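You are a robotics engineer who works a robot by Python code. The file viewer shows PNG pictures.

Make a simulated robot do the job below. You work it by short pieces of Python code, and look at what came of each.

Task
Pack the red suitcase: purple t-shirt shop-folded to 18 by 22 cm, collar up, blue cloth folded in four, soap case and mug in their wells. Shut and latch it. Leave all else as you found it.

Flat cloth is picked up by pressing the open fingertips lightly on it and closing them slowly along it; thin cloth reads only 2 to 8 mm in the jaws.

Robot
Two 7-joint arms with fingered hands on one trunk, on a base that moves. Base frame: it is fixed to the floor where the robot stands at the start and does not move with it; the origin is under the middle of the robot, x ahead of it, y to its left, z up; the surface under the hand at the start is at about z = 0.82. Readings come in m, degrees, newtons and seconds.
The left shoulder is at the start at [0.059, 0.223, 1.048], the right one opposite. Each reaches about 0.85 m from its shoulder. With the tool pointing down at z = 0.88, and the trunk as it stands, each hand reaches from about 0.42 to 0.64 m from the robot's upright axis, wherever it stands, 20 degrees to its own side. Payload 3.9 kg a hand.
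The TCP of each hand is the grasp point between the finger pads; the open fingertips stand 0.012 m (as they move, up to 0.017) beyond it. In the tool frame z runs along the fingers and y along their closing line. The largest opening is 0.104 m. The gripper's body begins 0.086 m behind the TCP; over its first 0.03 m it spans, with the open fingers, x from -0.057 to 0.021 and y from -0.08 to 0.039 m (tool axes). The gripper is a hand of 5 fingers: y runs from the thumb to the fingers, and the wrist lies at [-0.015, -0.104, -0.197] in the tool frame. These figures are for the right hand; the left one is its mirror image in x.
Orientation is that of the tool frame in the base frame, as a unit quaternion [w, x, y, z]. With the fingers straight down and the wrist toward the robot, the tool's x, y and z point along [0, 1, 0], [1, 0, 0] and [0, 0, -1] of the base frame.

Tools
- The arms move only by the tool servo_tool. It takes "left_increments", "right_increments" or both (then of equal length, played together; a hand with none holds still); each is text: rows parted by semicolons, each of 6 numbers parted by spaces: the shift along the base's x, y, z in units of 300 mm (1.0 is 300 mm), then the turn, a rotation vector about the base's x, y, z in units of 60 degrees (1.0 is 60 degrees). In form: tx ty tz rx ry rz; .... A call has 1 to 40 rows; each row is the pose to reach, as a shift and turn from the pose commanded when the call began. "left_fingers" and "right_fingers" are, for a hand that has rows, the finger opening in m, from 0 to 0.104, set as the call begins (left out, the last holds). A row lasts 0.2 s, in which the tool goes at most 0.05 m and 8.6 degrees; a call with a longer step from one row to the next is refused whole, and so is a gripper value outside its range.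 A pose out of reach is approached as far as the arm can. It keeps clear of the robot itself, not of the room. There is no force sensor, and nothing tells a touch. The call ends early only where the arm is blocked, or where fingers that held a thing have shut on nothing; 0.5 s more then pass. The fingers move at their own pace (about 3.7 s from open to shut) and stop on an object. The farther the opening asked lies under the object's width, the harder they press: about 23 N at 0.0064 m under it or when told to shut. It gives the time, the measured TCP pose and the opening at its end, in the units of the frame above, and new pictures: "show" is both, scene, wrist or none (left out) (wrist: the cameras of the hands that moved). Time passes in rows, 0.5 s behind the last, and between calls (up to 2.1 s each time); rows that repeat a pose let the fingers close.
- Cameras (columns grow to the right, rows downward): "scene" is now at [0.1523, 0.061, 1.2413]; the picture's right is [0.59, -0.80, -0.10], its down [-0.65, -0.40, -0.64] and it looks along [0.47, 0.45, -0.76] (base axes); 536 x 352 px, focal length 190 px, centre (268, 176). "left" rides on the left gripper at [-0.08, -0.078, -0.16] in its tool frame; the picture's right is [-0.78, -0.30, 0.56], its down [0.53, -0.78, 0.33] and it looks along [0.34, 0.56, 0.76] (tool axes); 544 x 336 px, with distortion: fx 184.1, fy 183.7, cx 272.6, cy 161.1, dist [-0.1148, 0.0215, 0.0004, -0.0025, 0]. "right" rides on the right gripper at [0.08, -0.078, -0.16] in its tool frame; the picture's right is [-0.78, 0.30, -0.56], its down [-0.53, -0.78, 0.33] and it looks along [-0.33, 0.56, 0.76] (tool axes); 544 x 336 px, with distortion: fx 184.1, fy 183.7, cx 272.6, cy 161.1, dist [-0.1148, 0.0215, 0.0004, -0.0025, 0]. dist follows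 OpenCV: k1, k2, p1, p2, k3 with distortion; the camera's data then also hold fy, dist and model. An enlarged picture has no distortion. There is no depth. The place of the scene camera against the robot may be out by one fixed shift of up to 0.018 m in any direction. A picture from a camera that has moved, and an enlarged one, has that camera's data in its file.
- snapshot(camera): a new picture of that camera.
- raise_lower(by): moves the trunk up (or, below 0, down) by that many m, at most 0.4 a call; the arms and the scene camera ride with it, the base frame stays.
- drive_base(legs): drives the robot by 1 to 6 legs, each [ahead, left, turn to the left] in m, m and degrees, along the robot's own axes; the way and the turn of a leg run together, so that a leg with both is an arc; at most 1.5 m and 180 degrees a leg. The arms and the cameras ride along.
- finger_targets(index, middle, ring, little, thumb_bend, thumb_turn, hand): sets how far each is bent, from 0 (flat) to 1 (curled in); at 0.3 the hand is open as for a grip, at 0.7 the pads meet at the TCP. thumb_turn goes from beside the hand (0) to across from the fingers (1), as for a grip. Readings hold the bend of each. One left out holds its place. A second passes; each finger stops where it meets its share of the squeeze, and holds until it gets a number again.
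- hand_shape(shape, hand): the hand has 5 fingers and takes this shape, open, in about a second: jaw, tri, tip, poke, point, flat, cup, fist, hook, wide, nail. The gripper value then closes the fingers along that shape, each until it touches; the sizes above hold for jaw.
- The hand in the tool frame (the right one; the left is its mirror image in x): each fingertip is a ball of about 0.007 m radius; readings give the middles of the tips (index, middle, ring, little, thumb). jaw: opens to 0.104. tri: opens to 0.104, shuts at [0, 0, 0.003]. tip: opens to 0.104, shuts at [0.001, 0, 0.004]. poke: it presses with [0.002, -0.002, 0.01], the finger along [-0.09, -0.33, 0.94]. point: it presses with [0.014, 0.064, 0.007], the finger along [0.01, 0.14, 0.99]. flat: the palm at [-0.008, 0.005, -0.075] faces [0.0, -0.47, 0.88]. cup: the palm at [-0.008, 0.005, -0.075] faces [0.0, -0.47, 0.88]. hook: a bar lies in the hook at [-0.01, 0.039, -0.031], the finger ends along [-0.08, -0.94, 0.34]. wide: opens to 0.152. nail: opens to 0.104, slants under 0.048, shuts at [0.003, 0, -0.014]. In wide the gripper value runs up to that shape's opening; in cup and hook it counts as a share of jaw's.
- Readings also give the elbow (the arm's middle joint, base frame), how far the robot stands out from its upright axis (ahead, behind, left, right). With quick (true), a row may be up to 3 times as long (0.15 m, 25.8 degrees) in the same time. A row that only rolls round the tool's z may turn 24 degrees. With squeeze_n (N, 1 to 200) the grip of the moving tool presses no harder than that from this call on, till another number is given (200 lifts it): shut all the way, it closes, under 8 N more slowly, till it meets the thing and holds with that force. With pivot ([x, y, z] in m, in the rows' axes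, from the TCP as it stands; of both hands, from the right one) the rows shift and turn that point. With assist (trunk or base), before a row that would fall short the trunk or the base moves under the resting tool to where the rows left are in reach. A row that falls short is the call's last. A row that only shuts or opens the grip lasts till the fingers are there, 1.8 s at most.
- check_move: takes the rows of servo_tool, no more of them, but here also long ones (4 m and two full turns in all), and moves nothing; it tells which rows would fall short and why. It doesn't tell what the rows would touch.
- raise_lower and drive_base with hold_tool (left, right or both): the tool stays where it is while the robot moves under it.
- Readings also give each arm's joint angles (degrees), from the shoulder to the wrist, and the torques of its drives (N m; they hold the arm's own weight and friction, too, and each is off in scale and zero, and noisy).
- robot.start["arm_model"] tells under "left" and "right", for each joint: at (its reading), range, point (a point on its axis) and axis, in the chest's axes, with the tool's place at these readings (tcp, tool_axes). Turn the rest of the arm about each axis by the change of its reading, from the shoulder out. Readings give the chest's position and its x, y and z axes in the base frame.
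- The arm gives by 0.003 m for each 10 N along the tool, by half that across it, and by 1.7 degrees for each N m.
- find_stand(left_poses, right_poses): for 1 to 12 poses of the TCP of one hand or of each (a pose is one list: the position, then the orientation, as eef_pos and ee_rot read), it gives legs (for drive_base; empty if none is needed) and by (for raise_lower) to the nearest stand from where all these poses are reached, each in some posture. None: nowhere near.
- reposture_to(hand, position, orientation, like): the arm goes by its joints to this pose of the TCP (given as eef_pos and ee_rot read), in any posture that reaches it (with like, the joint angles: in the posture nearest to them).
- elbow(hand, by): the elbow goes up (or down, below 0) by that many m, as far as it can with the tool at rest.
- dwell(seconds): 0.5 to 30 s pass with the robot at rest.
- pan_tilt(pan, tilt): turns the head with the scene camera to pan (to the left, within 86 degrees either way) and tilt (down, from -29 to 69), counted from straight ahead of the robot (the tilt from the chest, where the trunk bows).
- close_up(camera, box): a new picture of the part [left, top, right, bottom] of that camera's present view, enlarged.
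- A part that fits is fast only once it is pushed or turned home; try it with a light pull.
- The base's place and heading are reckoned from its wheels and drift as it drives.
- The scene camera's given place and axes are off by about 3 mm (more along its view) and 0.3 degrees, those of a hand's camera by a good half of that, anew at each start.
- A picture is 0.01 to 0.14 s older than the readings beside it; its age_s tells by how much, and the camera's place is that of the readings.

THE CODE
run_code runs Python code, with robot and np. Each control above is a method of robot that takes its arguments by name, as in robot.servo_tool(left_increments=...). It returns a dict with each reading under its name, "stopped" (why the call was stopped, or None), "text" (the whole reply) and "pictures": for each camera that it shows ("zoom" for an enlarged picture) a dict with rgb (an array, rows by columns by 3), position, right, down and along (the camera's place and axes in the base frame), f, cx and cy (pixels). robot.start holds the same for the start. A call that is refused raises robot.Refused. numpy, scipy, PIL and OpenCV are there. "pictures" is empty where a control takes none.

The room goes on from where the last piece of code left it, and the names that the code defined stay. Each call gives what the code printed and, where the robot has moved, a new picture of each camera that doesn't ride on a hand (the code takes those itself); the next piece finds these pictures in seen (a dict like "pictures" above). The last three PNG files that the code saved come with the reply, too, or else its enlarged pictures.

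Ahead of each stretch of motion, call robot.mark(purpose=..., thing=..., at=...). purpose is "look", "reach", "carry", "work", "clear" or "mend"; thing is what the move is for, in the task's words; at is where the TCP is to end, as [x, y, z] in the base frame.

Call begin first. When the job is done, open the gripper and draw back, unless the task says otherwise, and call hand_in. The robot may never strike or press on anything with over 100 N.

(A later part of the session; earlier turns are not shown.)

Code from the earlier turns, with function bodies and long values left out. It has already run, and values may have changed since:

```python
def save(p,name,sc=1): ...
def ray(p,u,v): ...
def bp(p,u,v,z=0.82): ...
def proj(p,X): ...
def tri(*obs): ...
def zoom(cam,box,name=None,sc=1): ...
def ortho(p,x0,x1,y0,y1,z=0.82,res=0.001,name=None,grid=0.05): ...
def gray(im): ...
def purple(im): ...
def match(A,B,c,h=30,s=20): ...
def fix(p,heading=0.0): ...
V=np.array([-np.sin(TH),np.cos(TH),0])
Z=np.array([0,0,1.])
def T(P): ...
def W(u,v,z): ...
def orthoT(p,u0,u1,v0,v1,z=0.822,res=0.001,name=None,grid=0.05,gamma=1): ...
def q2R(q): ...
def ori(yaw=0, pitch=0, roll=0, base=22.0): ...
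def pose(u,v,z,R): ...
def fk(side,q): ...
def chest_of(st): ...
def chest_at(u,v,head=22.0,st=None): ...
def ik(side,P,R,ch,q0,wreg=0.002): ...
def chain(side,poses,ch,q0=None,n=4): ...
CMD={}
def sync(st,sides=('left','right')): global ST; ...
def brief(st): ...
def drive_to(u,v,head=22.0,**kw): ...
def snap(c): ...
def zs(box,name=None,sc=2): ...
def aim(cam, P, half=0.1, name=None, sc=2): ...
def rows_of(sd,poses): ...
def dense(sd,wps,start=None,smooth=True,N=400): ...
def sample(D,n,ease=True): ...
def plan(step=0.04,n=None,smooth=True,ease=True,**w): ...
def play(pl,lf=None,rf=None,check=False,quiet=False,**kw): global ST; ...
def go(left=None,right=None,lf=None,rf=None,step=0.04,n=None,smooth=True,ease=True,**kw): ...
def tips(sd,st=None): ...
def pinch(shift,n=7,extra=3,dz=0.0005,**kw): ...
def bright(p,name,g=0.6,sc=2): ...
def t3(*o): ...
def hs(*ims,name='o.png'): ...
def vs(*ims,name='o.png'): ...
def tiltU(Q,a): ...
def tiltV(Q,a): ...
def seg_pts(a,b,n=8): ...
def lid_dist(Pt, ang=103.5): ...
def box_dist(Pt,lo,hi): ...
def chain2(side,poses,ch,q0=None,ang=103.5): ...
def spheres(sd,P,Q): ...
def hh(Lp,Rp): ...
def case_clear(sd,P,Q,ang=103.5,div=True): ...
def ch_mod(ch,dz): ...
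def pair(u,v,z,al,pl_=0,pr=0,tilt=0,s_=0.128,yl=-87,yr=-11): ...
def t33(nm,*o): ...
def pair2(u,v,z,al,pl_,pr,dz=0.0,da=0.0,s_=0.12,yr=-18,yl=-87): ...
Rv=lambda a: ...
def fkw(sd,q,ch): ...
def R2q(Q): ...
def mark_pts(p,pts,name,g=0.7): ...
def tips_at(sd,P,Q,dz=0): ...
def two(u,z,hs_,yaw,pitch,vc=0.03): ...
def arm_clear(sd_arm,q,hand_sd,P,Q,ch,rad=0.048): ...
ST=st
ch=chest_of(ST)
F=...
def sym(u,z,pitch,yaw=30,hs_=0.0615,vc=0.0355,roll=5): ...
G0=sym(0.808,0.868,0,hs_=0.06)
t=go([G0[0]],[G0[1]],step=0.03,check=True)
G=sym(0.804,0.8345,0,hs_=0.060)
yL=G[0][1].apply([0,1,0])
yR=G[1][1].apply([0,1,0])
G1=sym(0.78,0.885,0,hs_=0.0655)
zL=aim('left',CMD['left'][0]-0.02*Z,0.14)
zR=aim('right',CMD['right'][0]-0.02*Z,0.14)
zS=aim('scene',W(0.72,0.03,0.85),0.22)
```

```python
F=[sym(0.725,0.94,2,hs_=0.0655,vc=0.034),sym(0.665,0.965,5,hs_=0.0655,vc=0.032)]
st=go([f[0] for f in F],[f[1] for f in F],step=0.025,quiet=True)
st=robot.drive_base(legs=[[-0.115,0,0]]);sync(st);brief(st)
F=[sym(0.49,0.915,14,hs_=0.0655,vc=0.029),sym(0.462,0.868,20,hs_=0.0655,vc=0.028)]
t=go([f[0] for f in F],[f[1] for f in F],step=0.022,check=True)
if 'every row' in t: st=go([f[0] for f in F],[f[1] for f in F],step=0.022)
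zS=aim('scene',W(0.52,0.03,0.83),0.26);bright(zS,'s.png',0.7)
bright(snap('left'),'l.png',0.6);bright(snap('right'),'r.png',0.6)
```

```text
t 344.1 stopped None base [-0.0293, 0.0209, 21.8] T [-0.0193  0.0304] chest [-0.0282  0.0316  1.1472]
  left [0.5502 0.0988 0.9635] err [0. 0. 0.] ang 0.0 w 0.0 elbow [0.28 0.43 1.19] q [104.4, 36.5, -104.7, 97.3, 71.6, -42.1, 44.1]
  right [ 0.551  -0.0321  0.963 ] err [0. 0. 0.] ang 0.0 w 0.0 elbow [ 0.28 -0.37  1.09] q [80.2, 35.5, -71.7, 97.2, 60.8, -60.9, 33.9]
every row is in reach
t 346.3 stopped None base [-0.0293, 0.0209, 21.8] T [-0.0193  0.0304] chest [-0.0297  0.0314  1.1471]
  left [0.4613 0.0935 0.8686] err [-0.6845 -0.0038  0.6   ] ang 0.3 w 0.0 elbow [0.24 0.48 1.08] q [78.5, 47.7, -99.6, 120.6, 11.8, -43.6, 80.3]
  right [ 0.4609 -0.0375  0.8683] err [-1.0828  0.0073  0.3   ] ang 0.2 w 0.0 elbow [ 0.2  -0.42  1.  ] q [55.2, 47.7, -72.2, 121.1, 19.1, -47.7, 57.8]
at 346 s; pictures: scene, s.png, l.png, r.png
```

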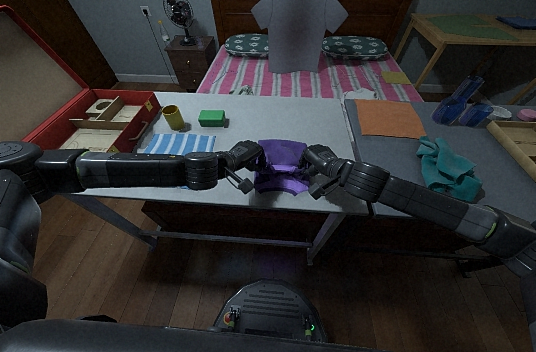

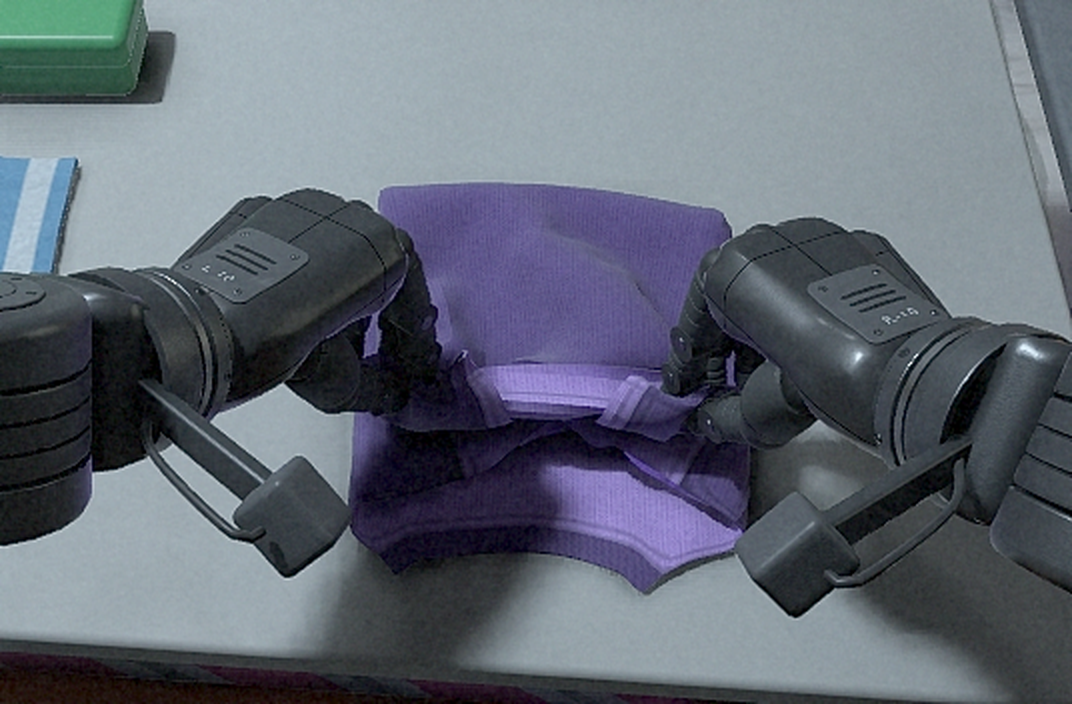

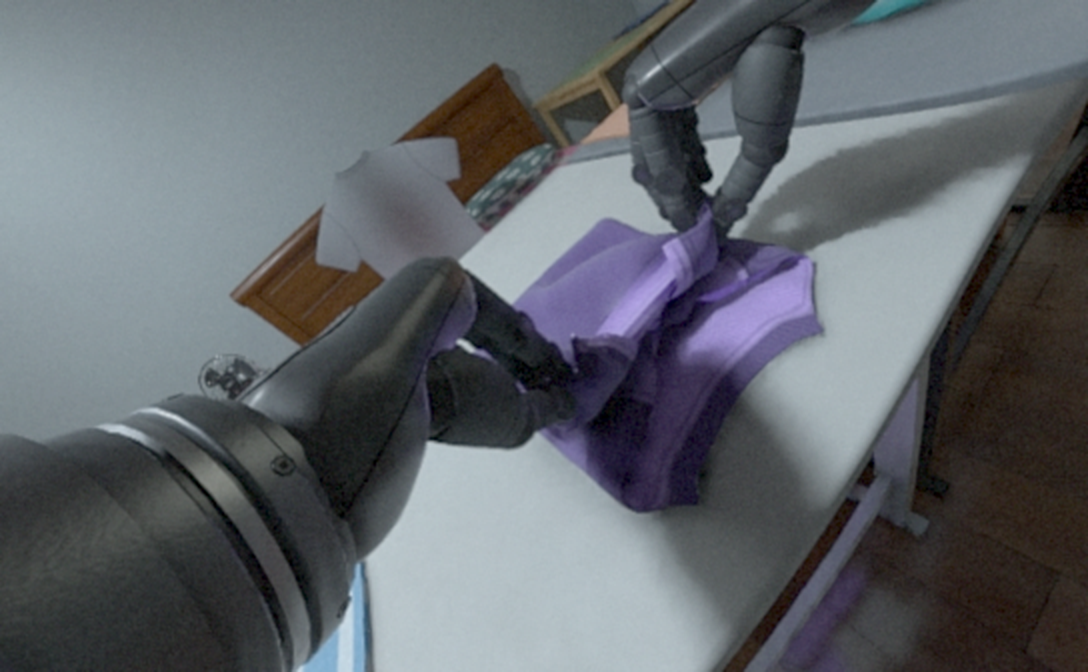

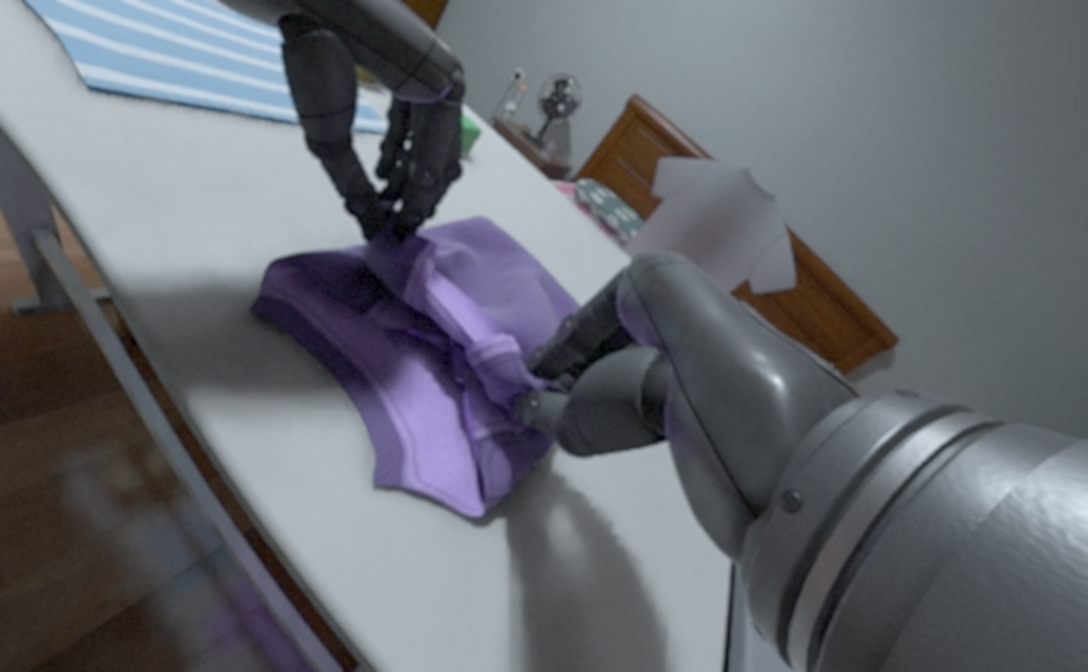

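```python
pL=snap('left');pR=snap('right')
print('collar tips');t3((zS,397,575),(pL,698,502),(pR,251,312));t3((zS,645,595),(pL,823,332),(pR,375,486))
print('fold corners');t3((zS,382,187),(pR,481,217));t3((zS,722,211),(pL,607,218))
for x,y in [(382,187),(540,183),(722,211)]: print([T(bp(zS,x/2,y/2,z)).round(3) for z in (0.835,0.845)])
print('hem ridge');t3((zS,638,377),(pL,667,245),(pR,518,338))
t3((zS,466,351),(pL,573,335))
```

```text
collar tips
[0.389  0.0854 0.8267] [0.0019 0.0018 0.0001]
[ 0.3905 -0.0207  0.8218] [0.0026 0.0013 0.0014]
fold corners
[0.602  0.1175 0.8493] [0.0044 0.0044]
[ 0.598  -0.0597  0.8503] [0.0038 0.0038]
[array([0.623, 0.118, 0.835]), array([0.612, 0.116, 0.845])]
[array([0.632, 0.035, 0.835]), array([0.621, 0.035, 0.845])]
[array([ 0.619, -0.061,  0.835]), array([ 0.608, -0.059,  0.845])]
hem ridge
[ 0.4652 -0.0115  0.8785] [0.0022 0.0029 0.0021]
[0.4826 0.0614 0.8691] [0.0012 0.0012]
at 346 s; pictures: none, as the robot has not moved
```

```python
f=sym(0.452,0.854,20,hs_=0.0655,vc=0.028);st=go([f[0]],[f[1]],n=3,quiet=True)
robot.mark(purpose='clear',thing='purple t-shirt',at=list(map(float,W(0.40,-0.04,0.89))))
f=sym(0.450,0.857,8,hs_=0.0655,vc=0.028);st=go([f[0]],[f[1]],lf=0.036,rf=0.036,n=6,quiet=True)
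zS=aim('scene',W(0.50,0.03,0.83),0.22);bright(zS,'s.png',0.7)
zL=aim('left',CMD['left'][0]-0.03*V,0.14);bright(zL,'l.png',0.6)
zR=aim('right',CMD['right'][0]+0.03*V,0.14);bright(zR,'r.png',0.6);brief(ST)
```

```text
t 349.3 stopped None base [-0.0293, 0.0209, 21.8] T [-0.0193  0.0304] chest [-0.0294  0.0315  1.1473]
  left [0.4489 0.0934 0.8569] err [-1.1078 -0.0536 -0.1   ] ang 0.3 w 0.0378 elbow [0.26 0.47 1.11] q [87.3, 43.8, -105.3, 118.3, 31.5, -45.7, 72.7]
  right [ 0.4485 -0.0374  0.8572] err [-1.4686  0.0502  0.2   ] ang 0.2 w 0.0365 elbow [ 0.22 -0.41  1.02] q [62.2, 44.9, -75.1, 118.6, 35.5, -56.2, 51.1]
at 349 s; pictures: scene, s.png, l.png, r.png
```

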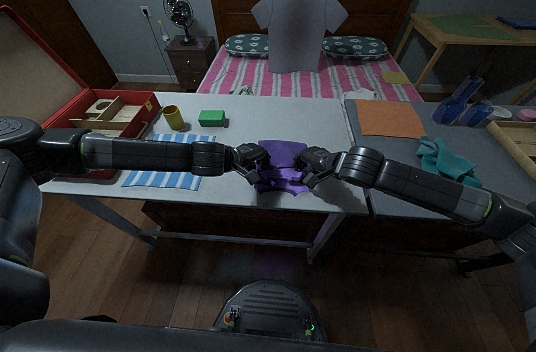

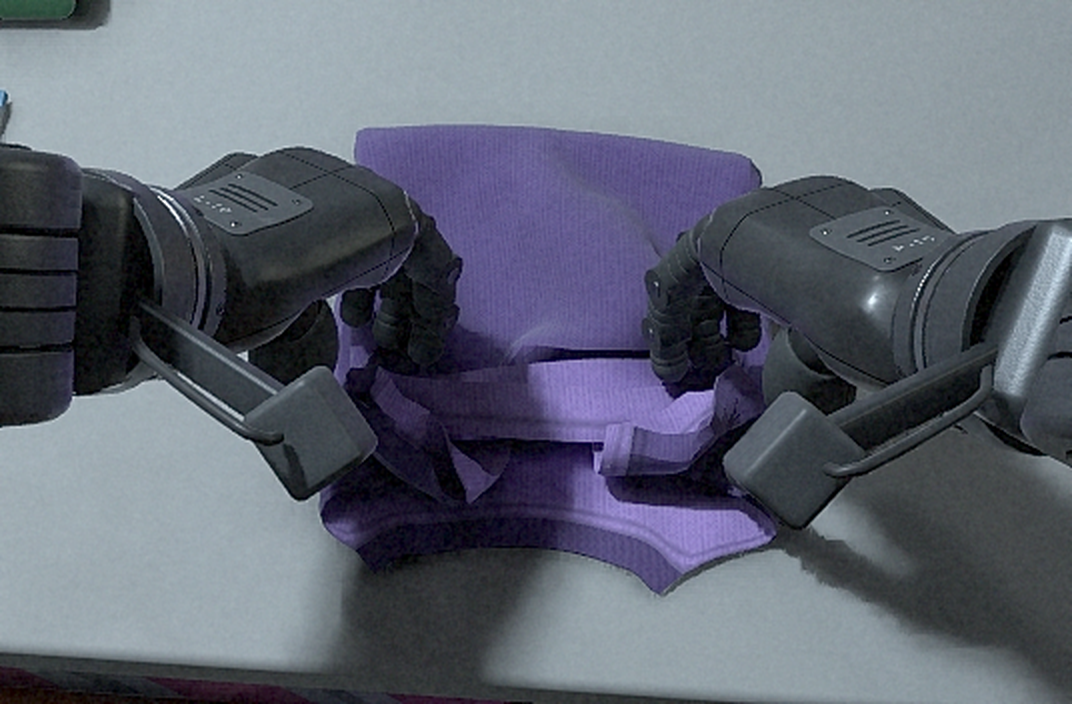

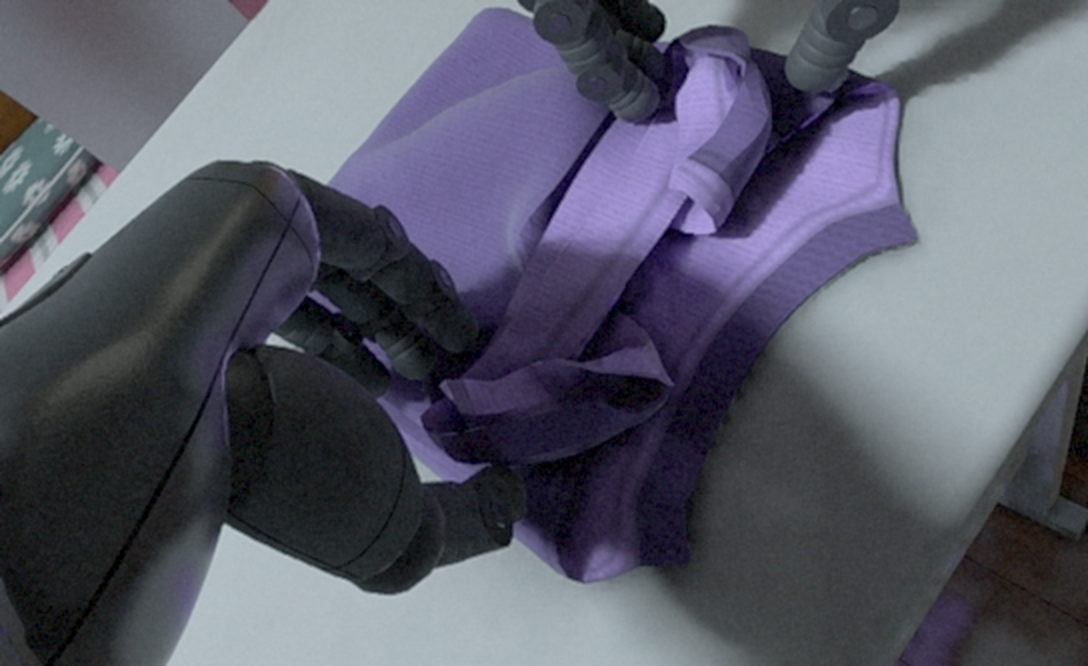

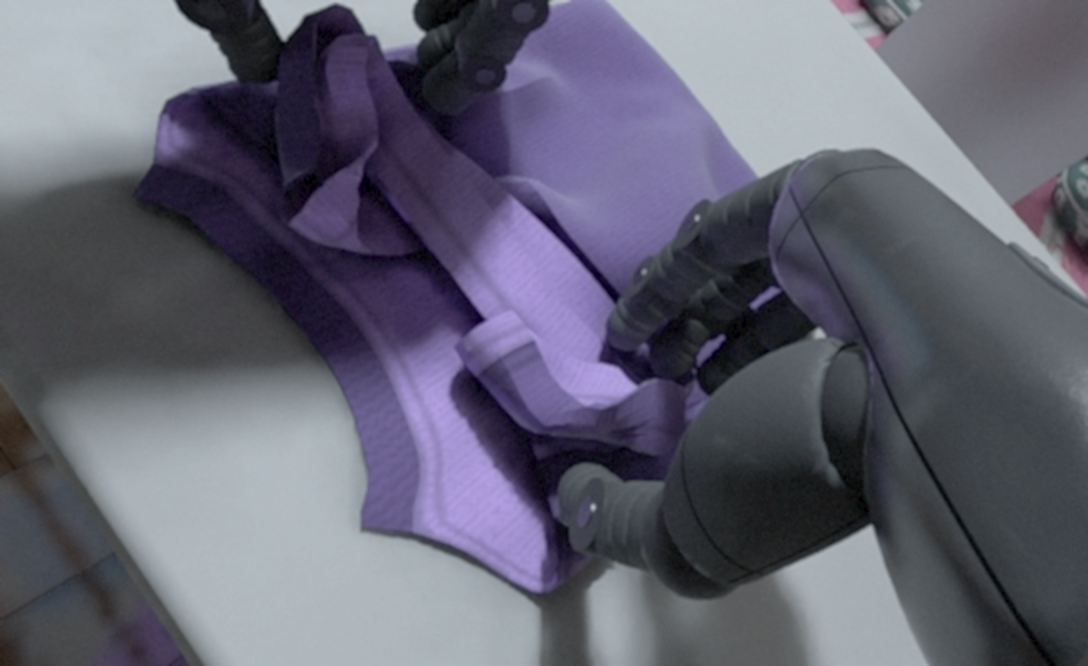

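```python
robot.mark(purpose='work',thing='purple t-shirt hem',at=list(map(float,W(0.385,-0.035,0.85))))
F=[sym(0.466,0.853,-2,hs_=0.063,vc=0.028),sym(0.463,0.846,-6,hs_=0.062,vc=0.028),sym(0.425,0.848,-6,hs_=0.063,vc=0.028),sym(0.385,0.847,-6,hs_=0.064,vc=0.028),sym(0.378,0.875,-4,hs_=0.066,vc=0.028)]
print([hh(*f)[0] for f in F])
t=go([f[0] for f in F],[f[1] for f in F],step=0.012,check=True)
if 'every row' in t: st=go([f[0] for f in F],[f[1] for f in F],step=0.012)
zS=aim('scene',W(0.50,0.03,0.83),0.22);bright(zS,'s.png',0.7)
zL=aim('left',W(0.43,0.03,0.84),0.14);bright(zL,'l.png',0.6)
zR=aim('right',W(0.43,0.03,0.84),0.14);bright(zR,'r.png',0.6)
```

```text
[np.float64(0.036), np.float64(0.024), np.float64(0.026), np.float64(0.028), np.float64(0.037)]
every row is in reach
t 353.0 stopped None base [-0.0293, 0.0209, 21.8] T [-0.0193  0.0304] chest [-0.0297  0.0314  1.1471]
  left [0.377  0.0937 0.876 ] err [-0.9529 -0.3231  1.    ] ang 0.2 w 0.0378 elbow [0.26 0.46 1.15] q [95.9, 42.3, -107.7, 127.4, 48.8, -55.9, 70.9]
  right [ 0.3774 -0.0379  0.875 ] err [-0.6291  0.0727  0.    ] ang 0.2 w 0.0365 elbow [ 0.23 -0.41  1.04] q [68.0, 44.2, -76.5, 127.7, 47.1, -71.8, 54.2]
at 353 s; pictures: scene, s.png, l.png, r.png
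```

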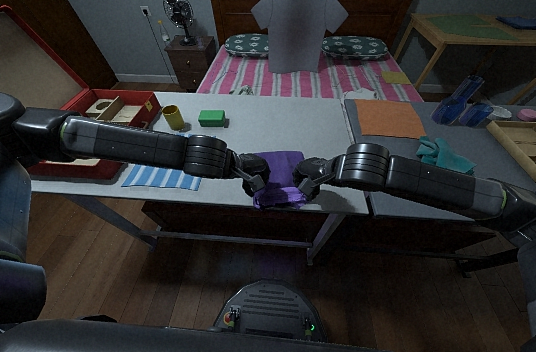

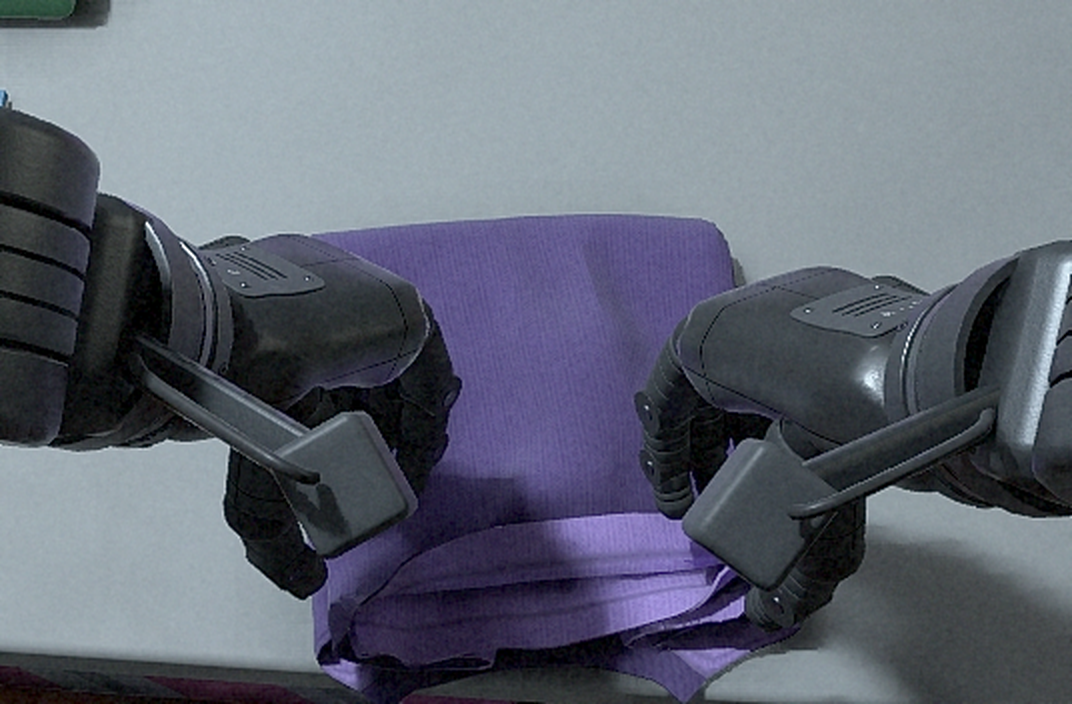

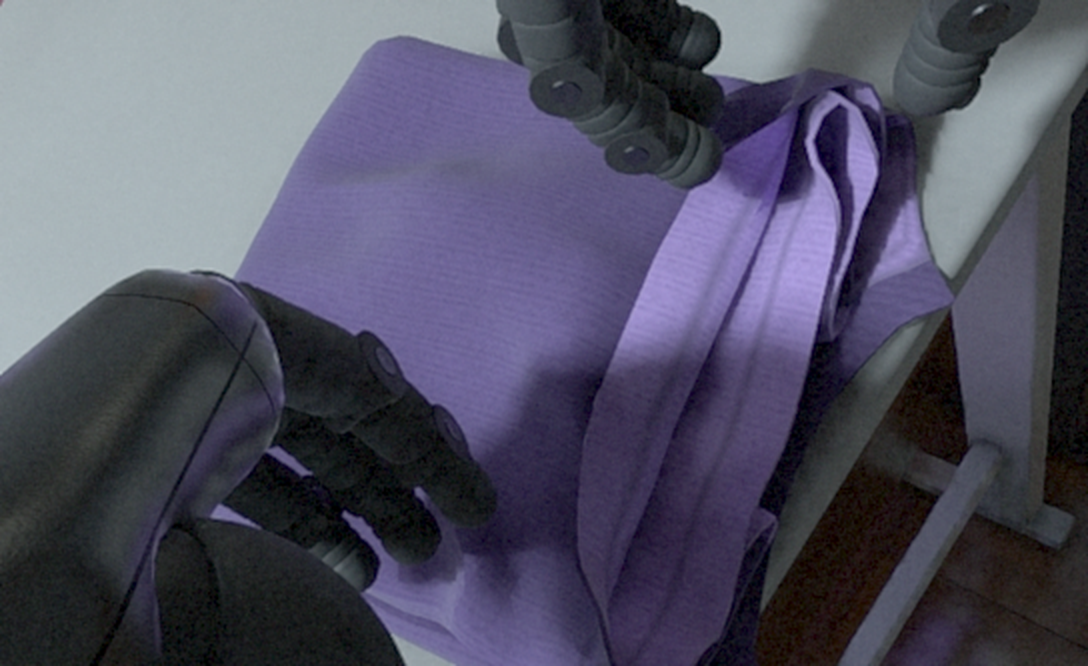

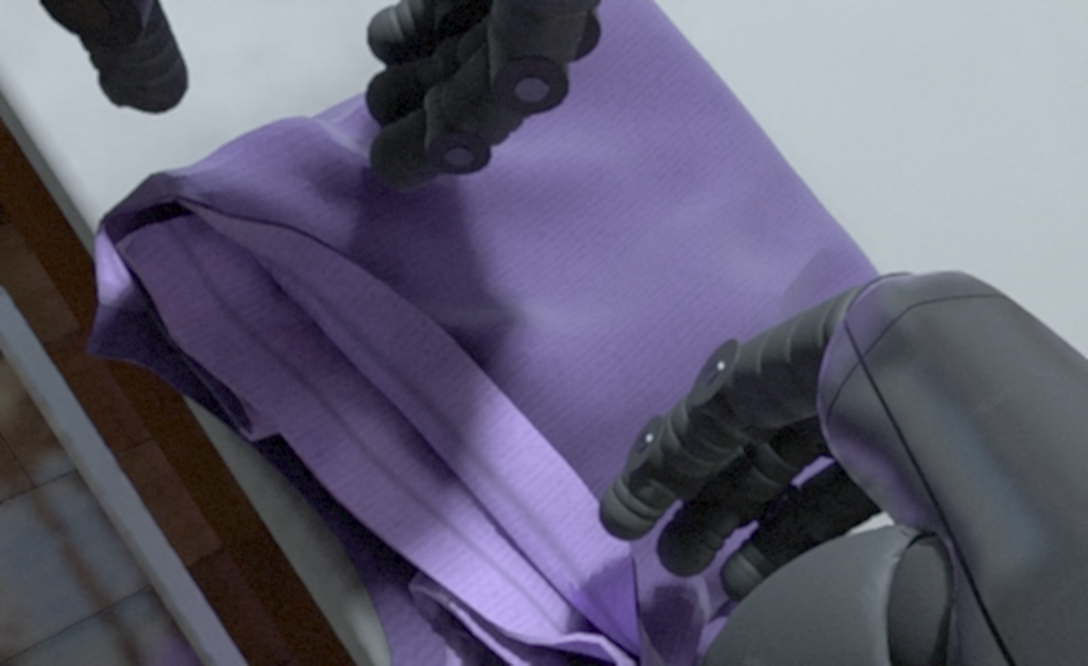

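```python
zS=aim('scene',W(0.43,0.03,0.83),0.22);bright(zS,'s.png',0.7)
orthoT(zS,0.30,0.62,-0.14,0.20,z=0.84,res=0.0004,name='o.png',gamma=0.6)
print('collar R');t3((zL,953,300),(zS,685,622))
print('collar L', T(bp(zR,88/2,353/2,0.822)), 'shoulder L',T(bp(zR,95/2,237/2,0.828)))
print('flap corners');t3((zL,775,520),(zR,252,440));t3((zL,830,340),(zR,410,585))
print('L corner top',[T(bp(zR,178/2,200/2,z)).round(3) for z in (0.84,0.85,0.86)])
print('R corner top',[T(bp(zL,838/2,95/2,z)).round(3) for z in (0.84,0.85,0.86)])
for x,y in [(580,480),(640,290),(700,185)]: print('band edge',[T(bp(zL,x/2,y/2,z)).round(3) for z in (0.845,0.855)])
for x,y in [(330,247),(470,355),(600,495)]: print('band edge R',[T(bp(zR,x/2,y/2,z)).round(3) for z in (0.845,0.855)])
```

```text
collar R
[ 0.3469 -0.0404  0.7826] [0.0095 0.0095]
collar L [0.3319 0.0784 0.822 ] shoulder L [0.3455 0.1019 0.828 ]
flap corners
[0.3479 0.0408 0.835 ] [0.0002 0.0002]
[ 0.3627 -0.0058  0.8285] [0.0005 0.0005]
L corner top [array([0.362, 0.099, 0.84 ]), array([0.358, 0.093, 0.85 ]), array([0.354, 0.087, 0.86 ])]
R corner top [array([ 0.391, -0.063,  0.84 ]), array([ 0.385, -0.056,  0.85 ]), array([ 0.38, -0.05,  0.86])]
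band edge [array([0.39 , 0.056, 0.845]), array([0.384, 0.057, 0.855])]
band edge [array([0.406, 0.006, 0.845]), array([0.399, 0.009, 0.855])]
band edge [array([ 0.408, -0.026,  0.845]), array([ 0.401, -0.021,  0.855])]
band edge R [array([0.386, 0.074, 0.845]), array([0.381, 0.069, 0.855])]
band edge R [array([0.403, 0.035, 0.845]), array([0.397, 0.032, 0.855])]
band edge R [array([ 0.412, -0.013,  0.845]), array([ 0.406, -0.013,  0.855])]
at 353 s; pictures: s.png, o.png
```

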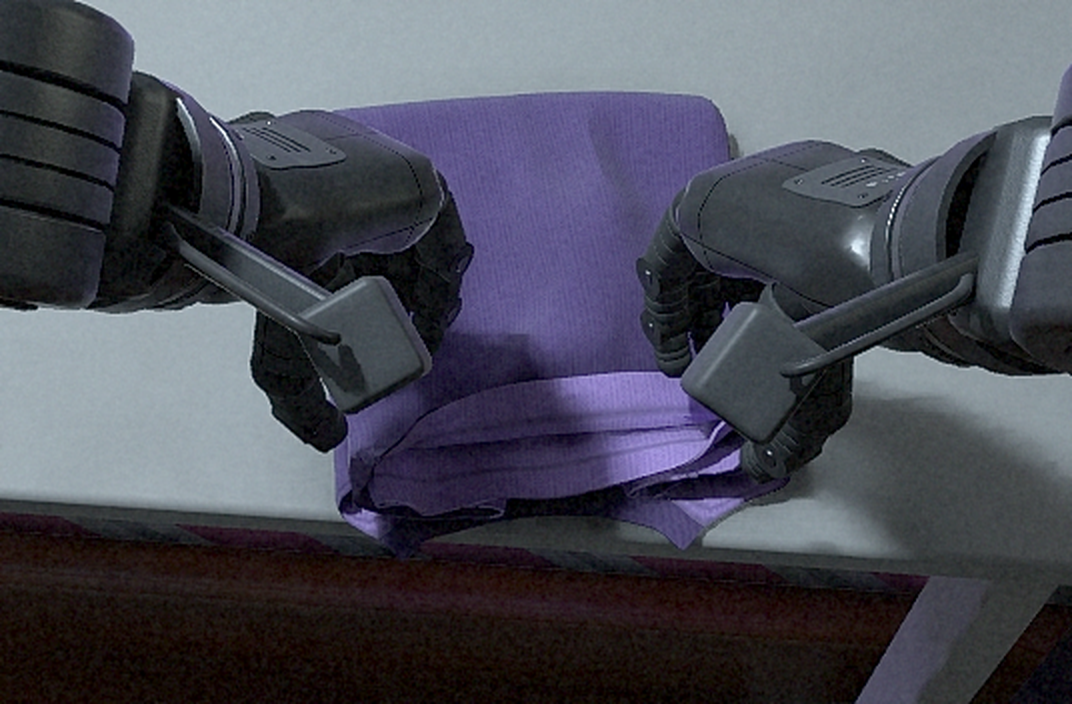

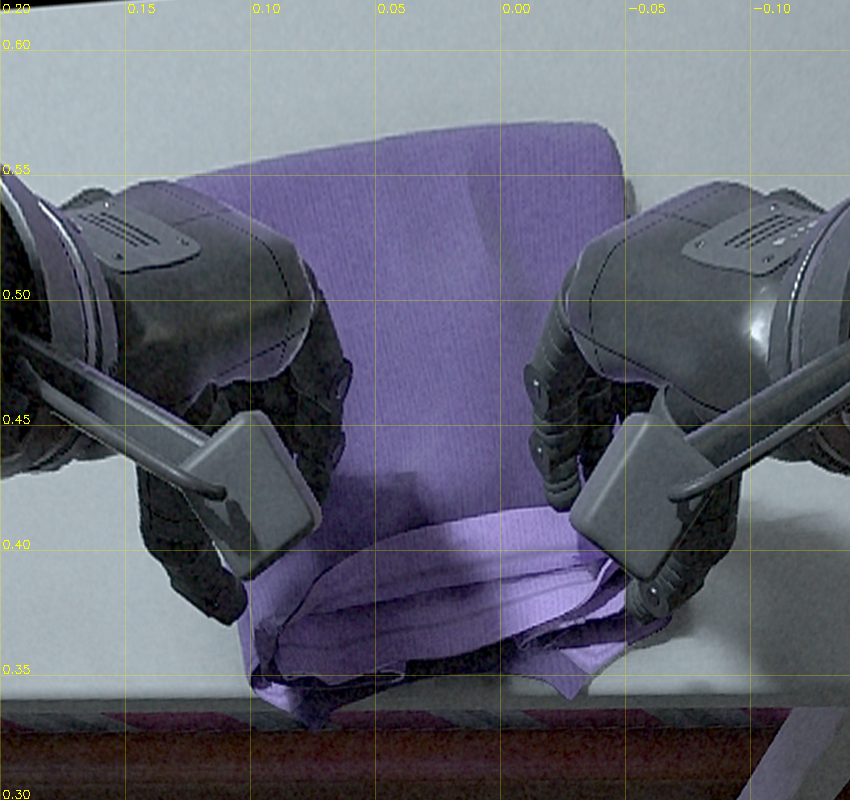

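```python
for x,y in [(1040,140),(965,275),(790,580)]: print('edge L',T(bp(zL,x/2,y/2,0.82)).round(3))
for x,y in [(10,95),(90,240),(200,420),(330,620)]: print('edge R',T(bp(zR,x/2,y/2,0.82)).round(3))
QLp=tiltU(ori(yaw=-38,pitch=0),5);QRs=tiltU(ori(yaw=30,pitch=-6),-5)
Lw=[(W(0.43,0.098,0.88),QLp),(W(0.468,0.092,0.868),QLp),(W(0.47,0.092,0.843),QLp)]
Rw=[(W(0.40,-0.028,0.875),QRs),(W(0.408,-0.014,0.866),QRs),(W(0.408,-0.012,0.849),QRs)]
Rw2=[(W(0.375,-0.014,0.849),QRs),(W(0.335,-0.016,0.846),QRs),(W(0.33,-0.02,0.875),QRs)]
print([hh(a,b) for a,b in zip(Lw,Rw)],[hh(Lw[-1],b) for b in Rw2])
ch=chest_of(ST);chain2('right',Rw+Rw2,ch)
t=go(None,Rw+Rw2,step=0.02,check=True)
```

```text
edge L [ 0.348 -0.075  0.82 ]
edge L [ 0.346 -0.036  0.82 ]
edge L [0.342 0.05  0.82 ]
edge R [0.349 0.148 0.82 ]
edge R [0.347 0.106 0.82 ]
edge R [0.345 0.054 0.82 ]
edge R [ 0.345 -0.002  0.82 ]
[(np.float64(0.05), np.int64(13), np.int64(13)), (np.float64(0.039), np.int64(13), np.int64(13)), (np.float64(0.04), np.int64(13), np.int64(13))] [(np.float64(0.061), np.int64(13), np.int64(13)), (np.float64(0.077), np.int64(13), np.int64(4)), (np.float64(0.064), np.int64(13), np.int64(4))]
right [ 0.4   -0.028  0.875] q [ 70.  40. -76. 121.  51. -72.  51.] err 0.000 0.0 elbow [ 0.25 -0.39  1.04] lid 0.99 case 0.70 table 0.24
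right [ 0.408 -0.014  0.866] q [ 69.  37. -77. 118.  50. -72.  51.] err 0.000 0.0 elbow [ 0.26 -0.38  1.04] lid 0.97 case 0.69 table 0.24
right [ 0.408 -0.012  0.849] q [ 68.  37. -78. 117.  47. -70.  51.] err 0.000 0.0 elbow [ 0.26 -0.37  1.03] lid 0.97 case 0.68 table 0.23
right [ 0.375 -0.014  0.849] q [ 66.  39. -79. 124.  44. -73.  55.] err 0.000 0.0 elbow [ 0.25 -0.38  1.02] lid 0.97 case 0.69 table 0.23
right [ 0.335 -0.016  0.846] q [ 64.  40. -80. 131.  40. -76.  60.] err 0.000 0.0 elbow [ 0.24 -0.39  1.02] lid 0.98 case 0.70 table 0.23
right [ 0.33  -0.02   0.875] q [ 67.  40. -78. 134.  45. -79.  61.] err 0.000 0.0 elbow [ 0.25 -0.39  1.03] lid 0.99 case 0.71 table 0.24
every row is in reach
at 353 s; pictures: scene
```

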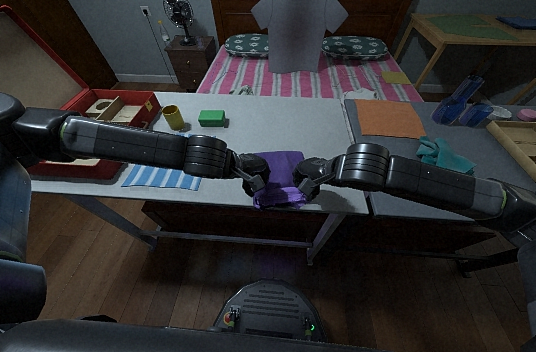

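```python
robot.mark(purpose='work',thing='purple t-shirt hem',at=list(map(float,Rw2[1][0])))
st=go(Lw,Rw,step=0.02,quiet=True)
st=go(None,Rw2,step=0.014)
zS=aim('scene',W(0.43,0.03,0.83),0.22);bright(zS,'s.png',0.7)
zL=aim('left',W(0.39,0.02,0.84),0.14);bright(zL,'l.png',0.6)
zR=aim('right',W(0.40,0.03,0.84),0.14);bright(zR,'r.png',0.6)
```

```text
t 356.8 stopped None base [-0.0293, 0.0209, 21.8] T [-0.0193  0.0304] chest [-0.0293  0.0315  1.1464]
  left [0.4691 0.0922 0.844 ] err [-0.9083  0.1879  1.    ] ang 0.1 w 0.0358 elbow [0.28 0.44 1.14] q [94.2, 38.5, -111.1, 107.2, 54.6, -36.9, 51.5]
  right [ 0.3288 -0.0198  0.8752] err [-1.1817  0.1792  0.2   ] ang 0.2 w 0.0365 elbow [ 0.25 -0.39  1.03] q [67.9, 41.0, -78.5, 134.8, 44.7, -79.1, 62.2]
at 357 s; pictures: scene, s.png, l.png, r.png
```

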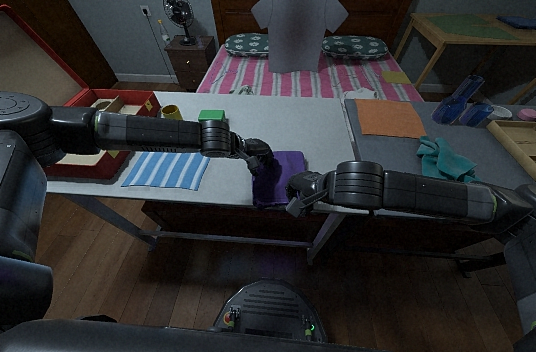

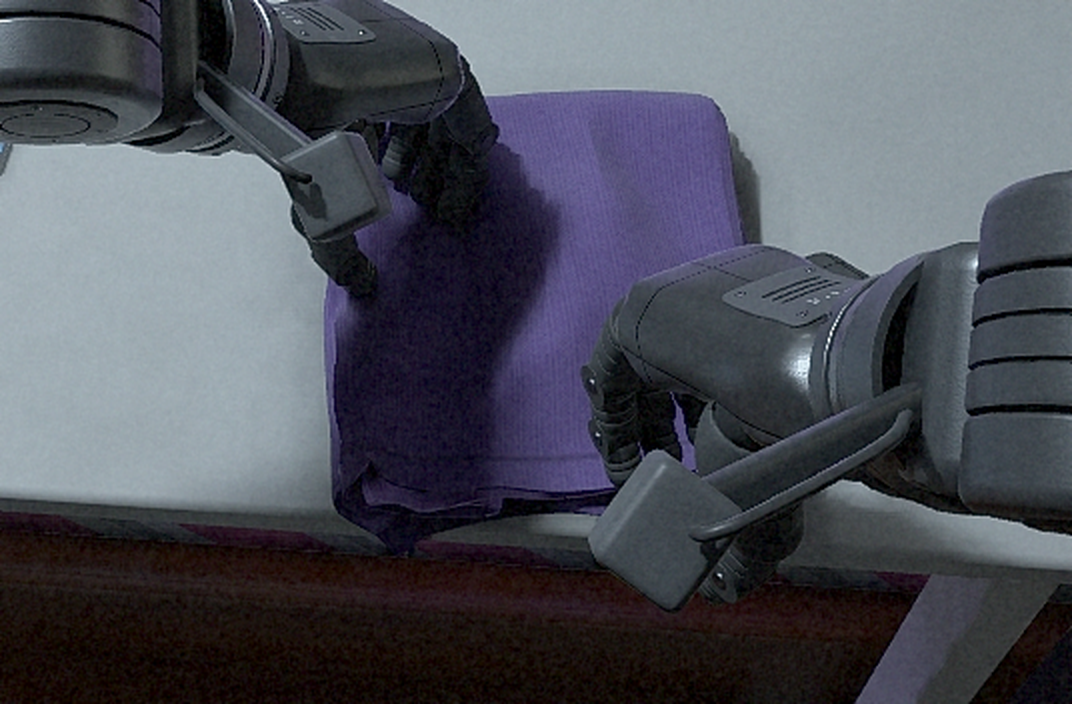

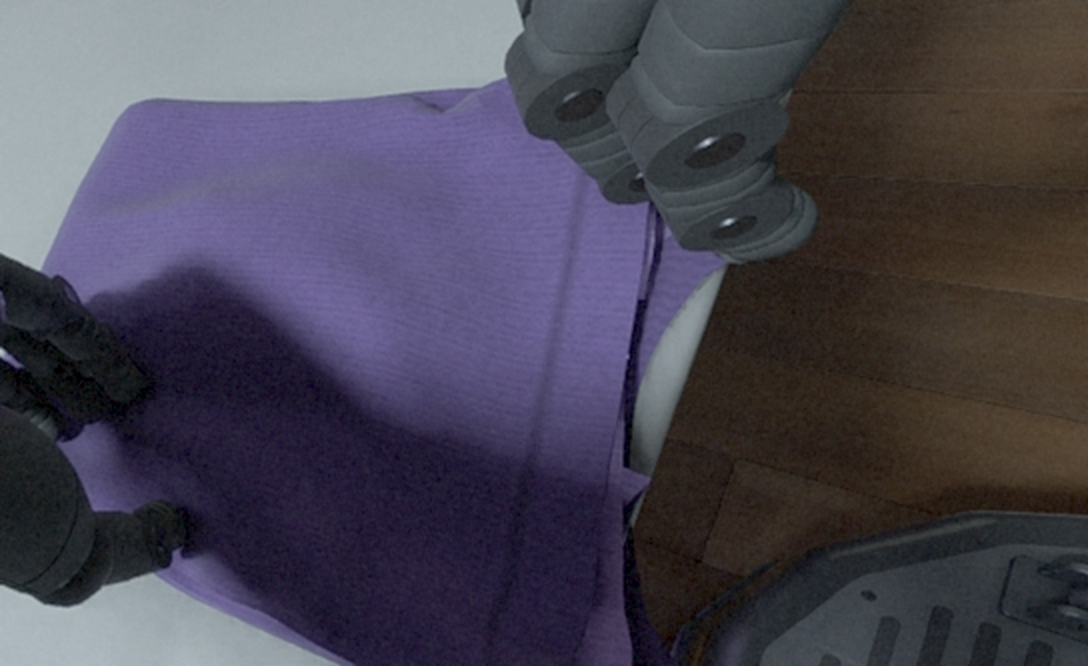

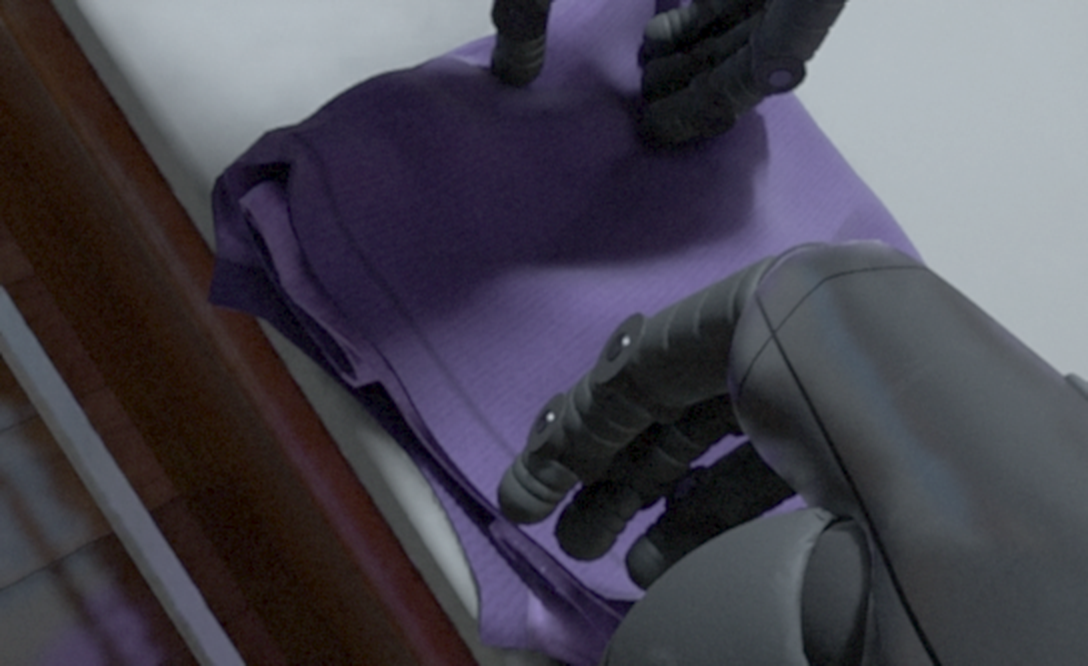

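```python
QRp=tiltU(ori(yaw=38,pitch=0),-5)
Rw=[(W(0.42,-0.028,0.885),QRp),(W(0.478,-0.024,0.87),QRp),(W(0.48,-0.024,0.841),QRp)]
print([hh(CMD['left'],b) for b in Rw])
robot.mark(purpose='reach',thing='purple t-shirt',at=list(map(float,Rw[-1][0])))
st=go([(W(0.47,0.092,0.8395),QLp)],Rw,step=0.025)
robot.mark(purpose='work',thing='purple t-shirt',at=list(map(float,W(0.418,-0.024,0.841))))
st=go([(W(0.425,0.092,0.8395),QLp)],[(W(0.418,-0.024,0.841),QRp)],n=7)
zS=aim('scene',W(0.40,0.03,0.83),0.22);bright(zS,'s.png',0.7)
zL=aim('left',W(0.34,0.02,0.83),0.14);bright(zL,'l.png',0.6)
zR=aim('right',W(0.34,0.03,0.83),0.14);bright(zR,'r.png',0.6)
```

```text
[(np.float64(0.07), np.int64(4), np.int64(2)), (np.float64(0.059), np.int64(4), np.int64(4)), (np.float64(0.055), np.int64(4), np.int64(4))]
t 359.1 stopped None base [-0.0293, 0.0209, 21.8] T [-0.0193  0.0304] chest [-0.0293  0.0315  1.147 ]
  left [0.4694 0.0918 0.8407] err [-0.6499 -0.2401  1.2   ] ang 0.3 w 0.0282 elbow [0.28 0.44 1.14] q [93.5, 38.3, -111.1, 106.9, 53.8, -36.7, 51.8]
  right [ 0.4794 -0.0237  0.8424] err [-0.5768  0.2775  1.4   ] ang 0.2 w 0.0365 elbow [ 0.25 -0.38  1.03] q [67.9, 38.3, -77.3, 104.5, 53.1, -54.1, 32.3]
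t 361.0 stopped None base [-0.0293, 0.0209, 21.8] T [-0.0193  0.0304] chest [-0.0297  0.0315  1.1474]
  left [0.4241 0.0921 0.841 ] err [-0.9028  0.1396  1.5   ] ang 0.3 w 0.025 elbow [0.26 0.46 1.13] q [91.0, 41.9, -109.2, 116.6, 45.8, -42.2, 58.7]
  right [ 0.4176 -0.0237  0.8417] err [-0.3579  0.3246  0.7   ] ang 0.2 w 0.0381 elbow [ 0.23 -0.4   1.03] q [64.9, 42.7, -78.3, 117.8, 45.3, -58.0, 42.0]
at 363 s; pictures: scene, s.png, l.png, r.png
```

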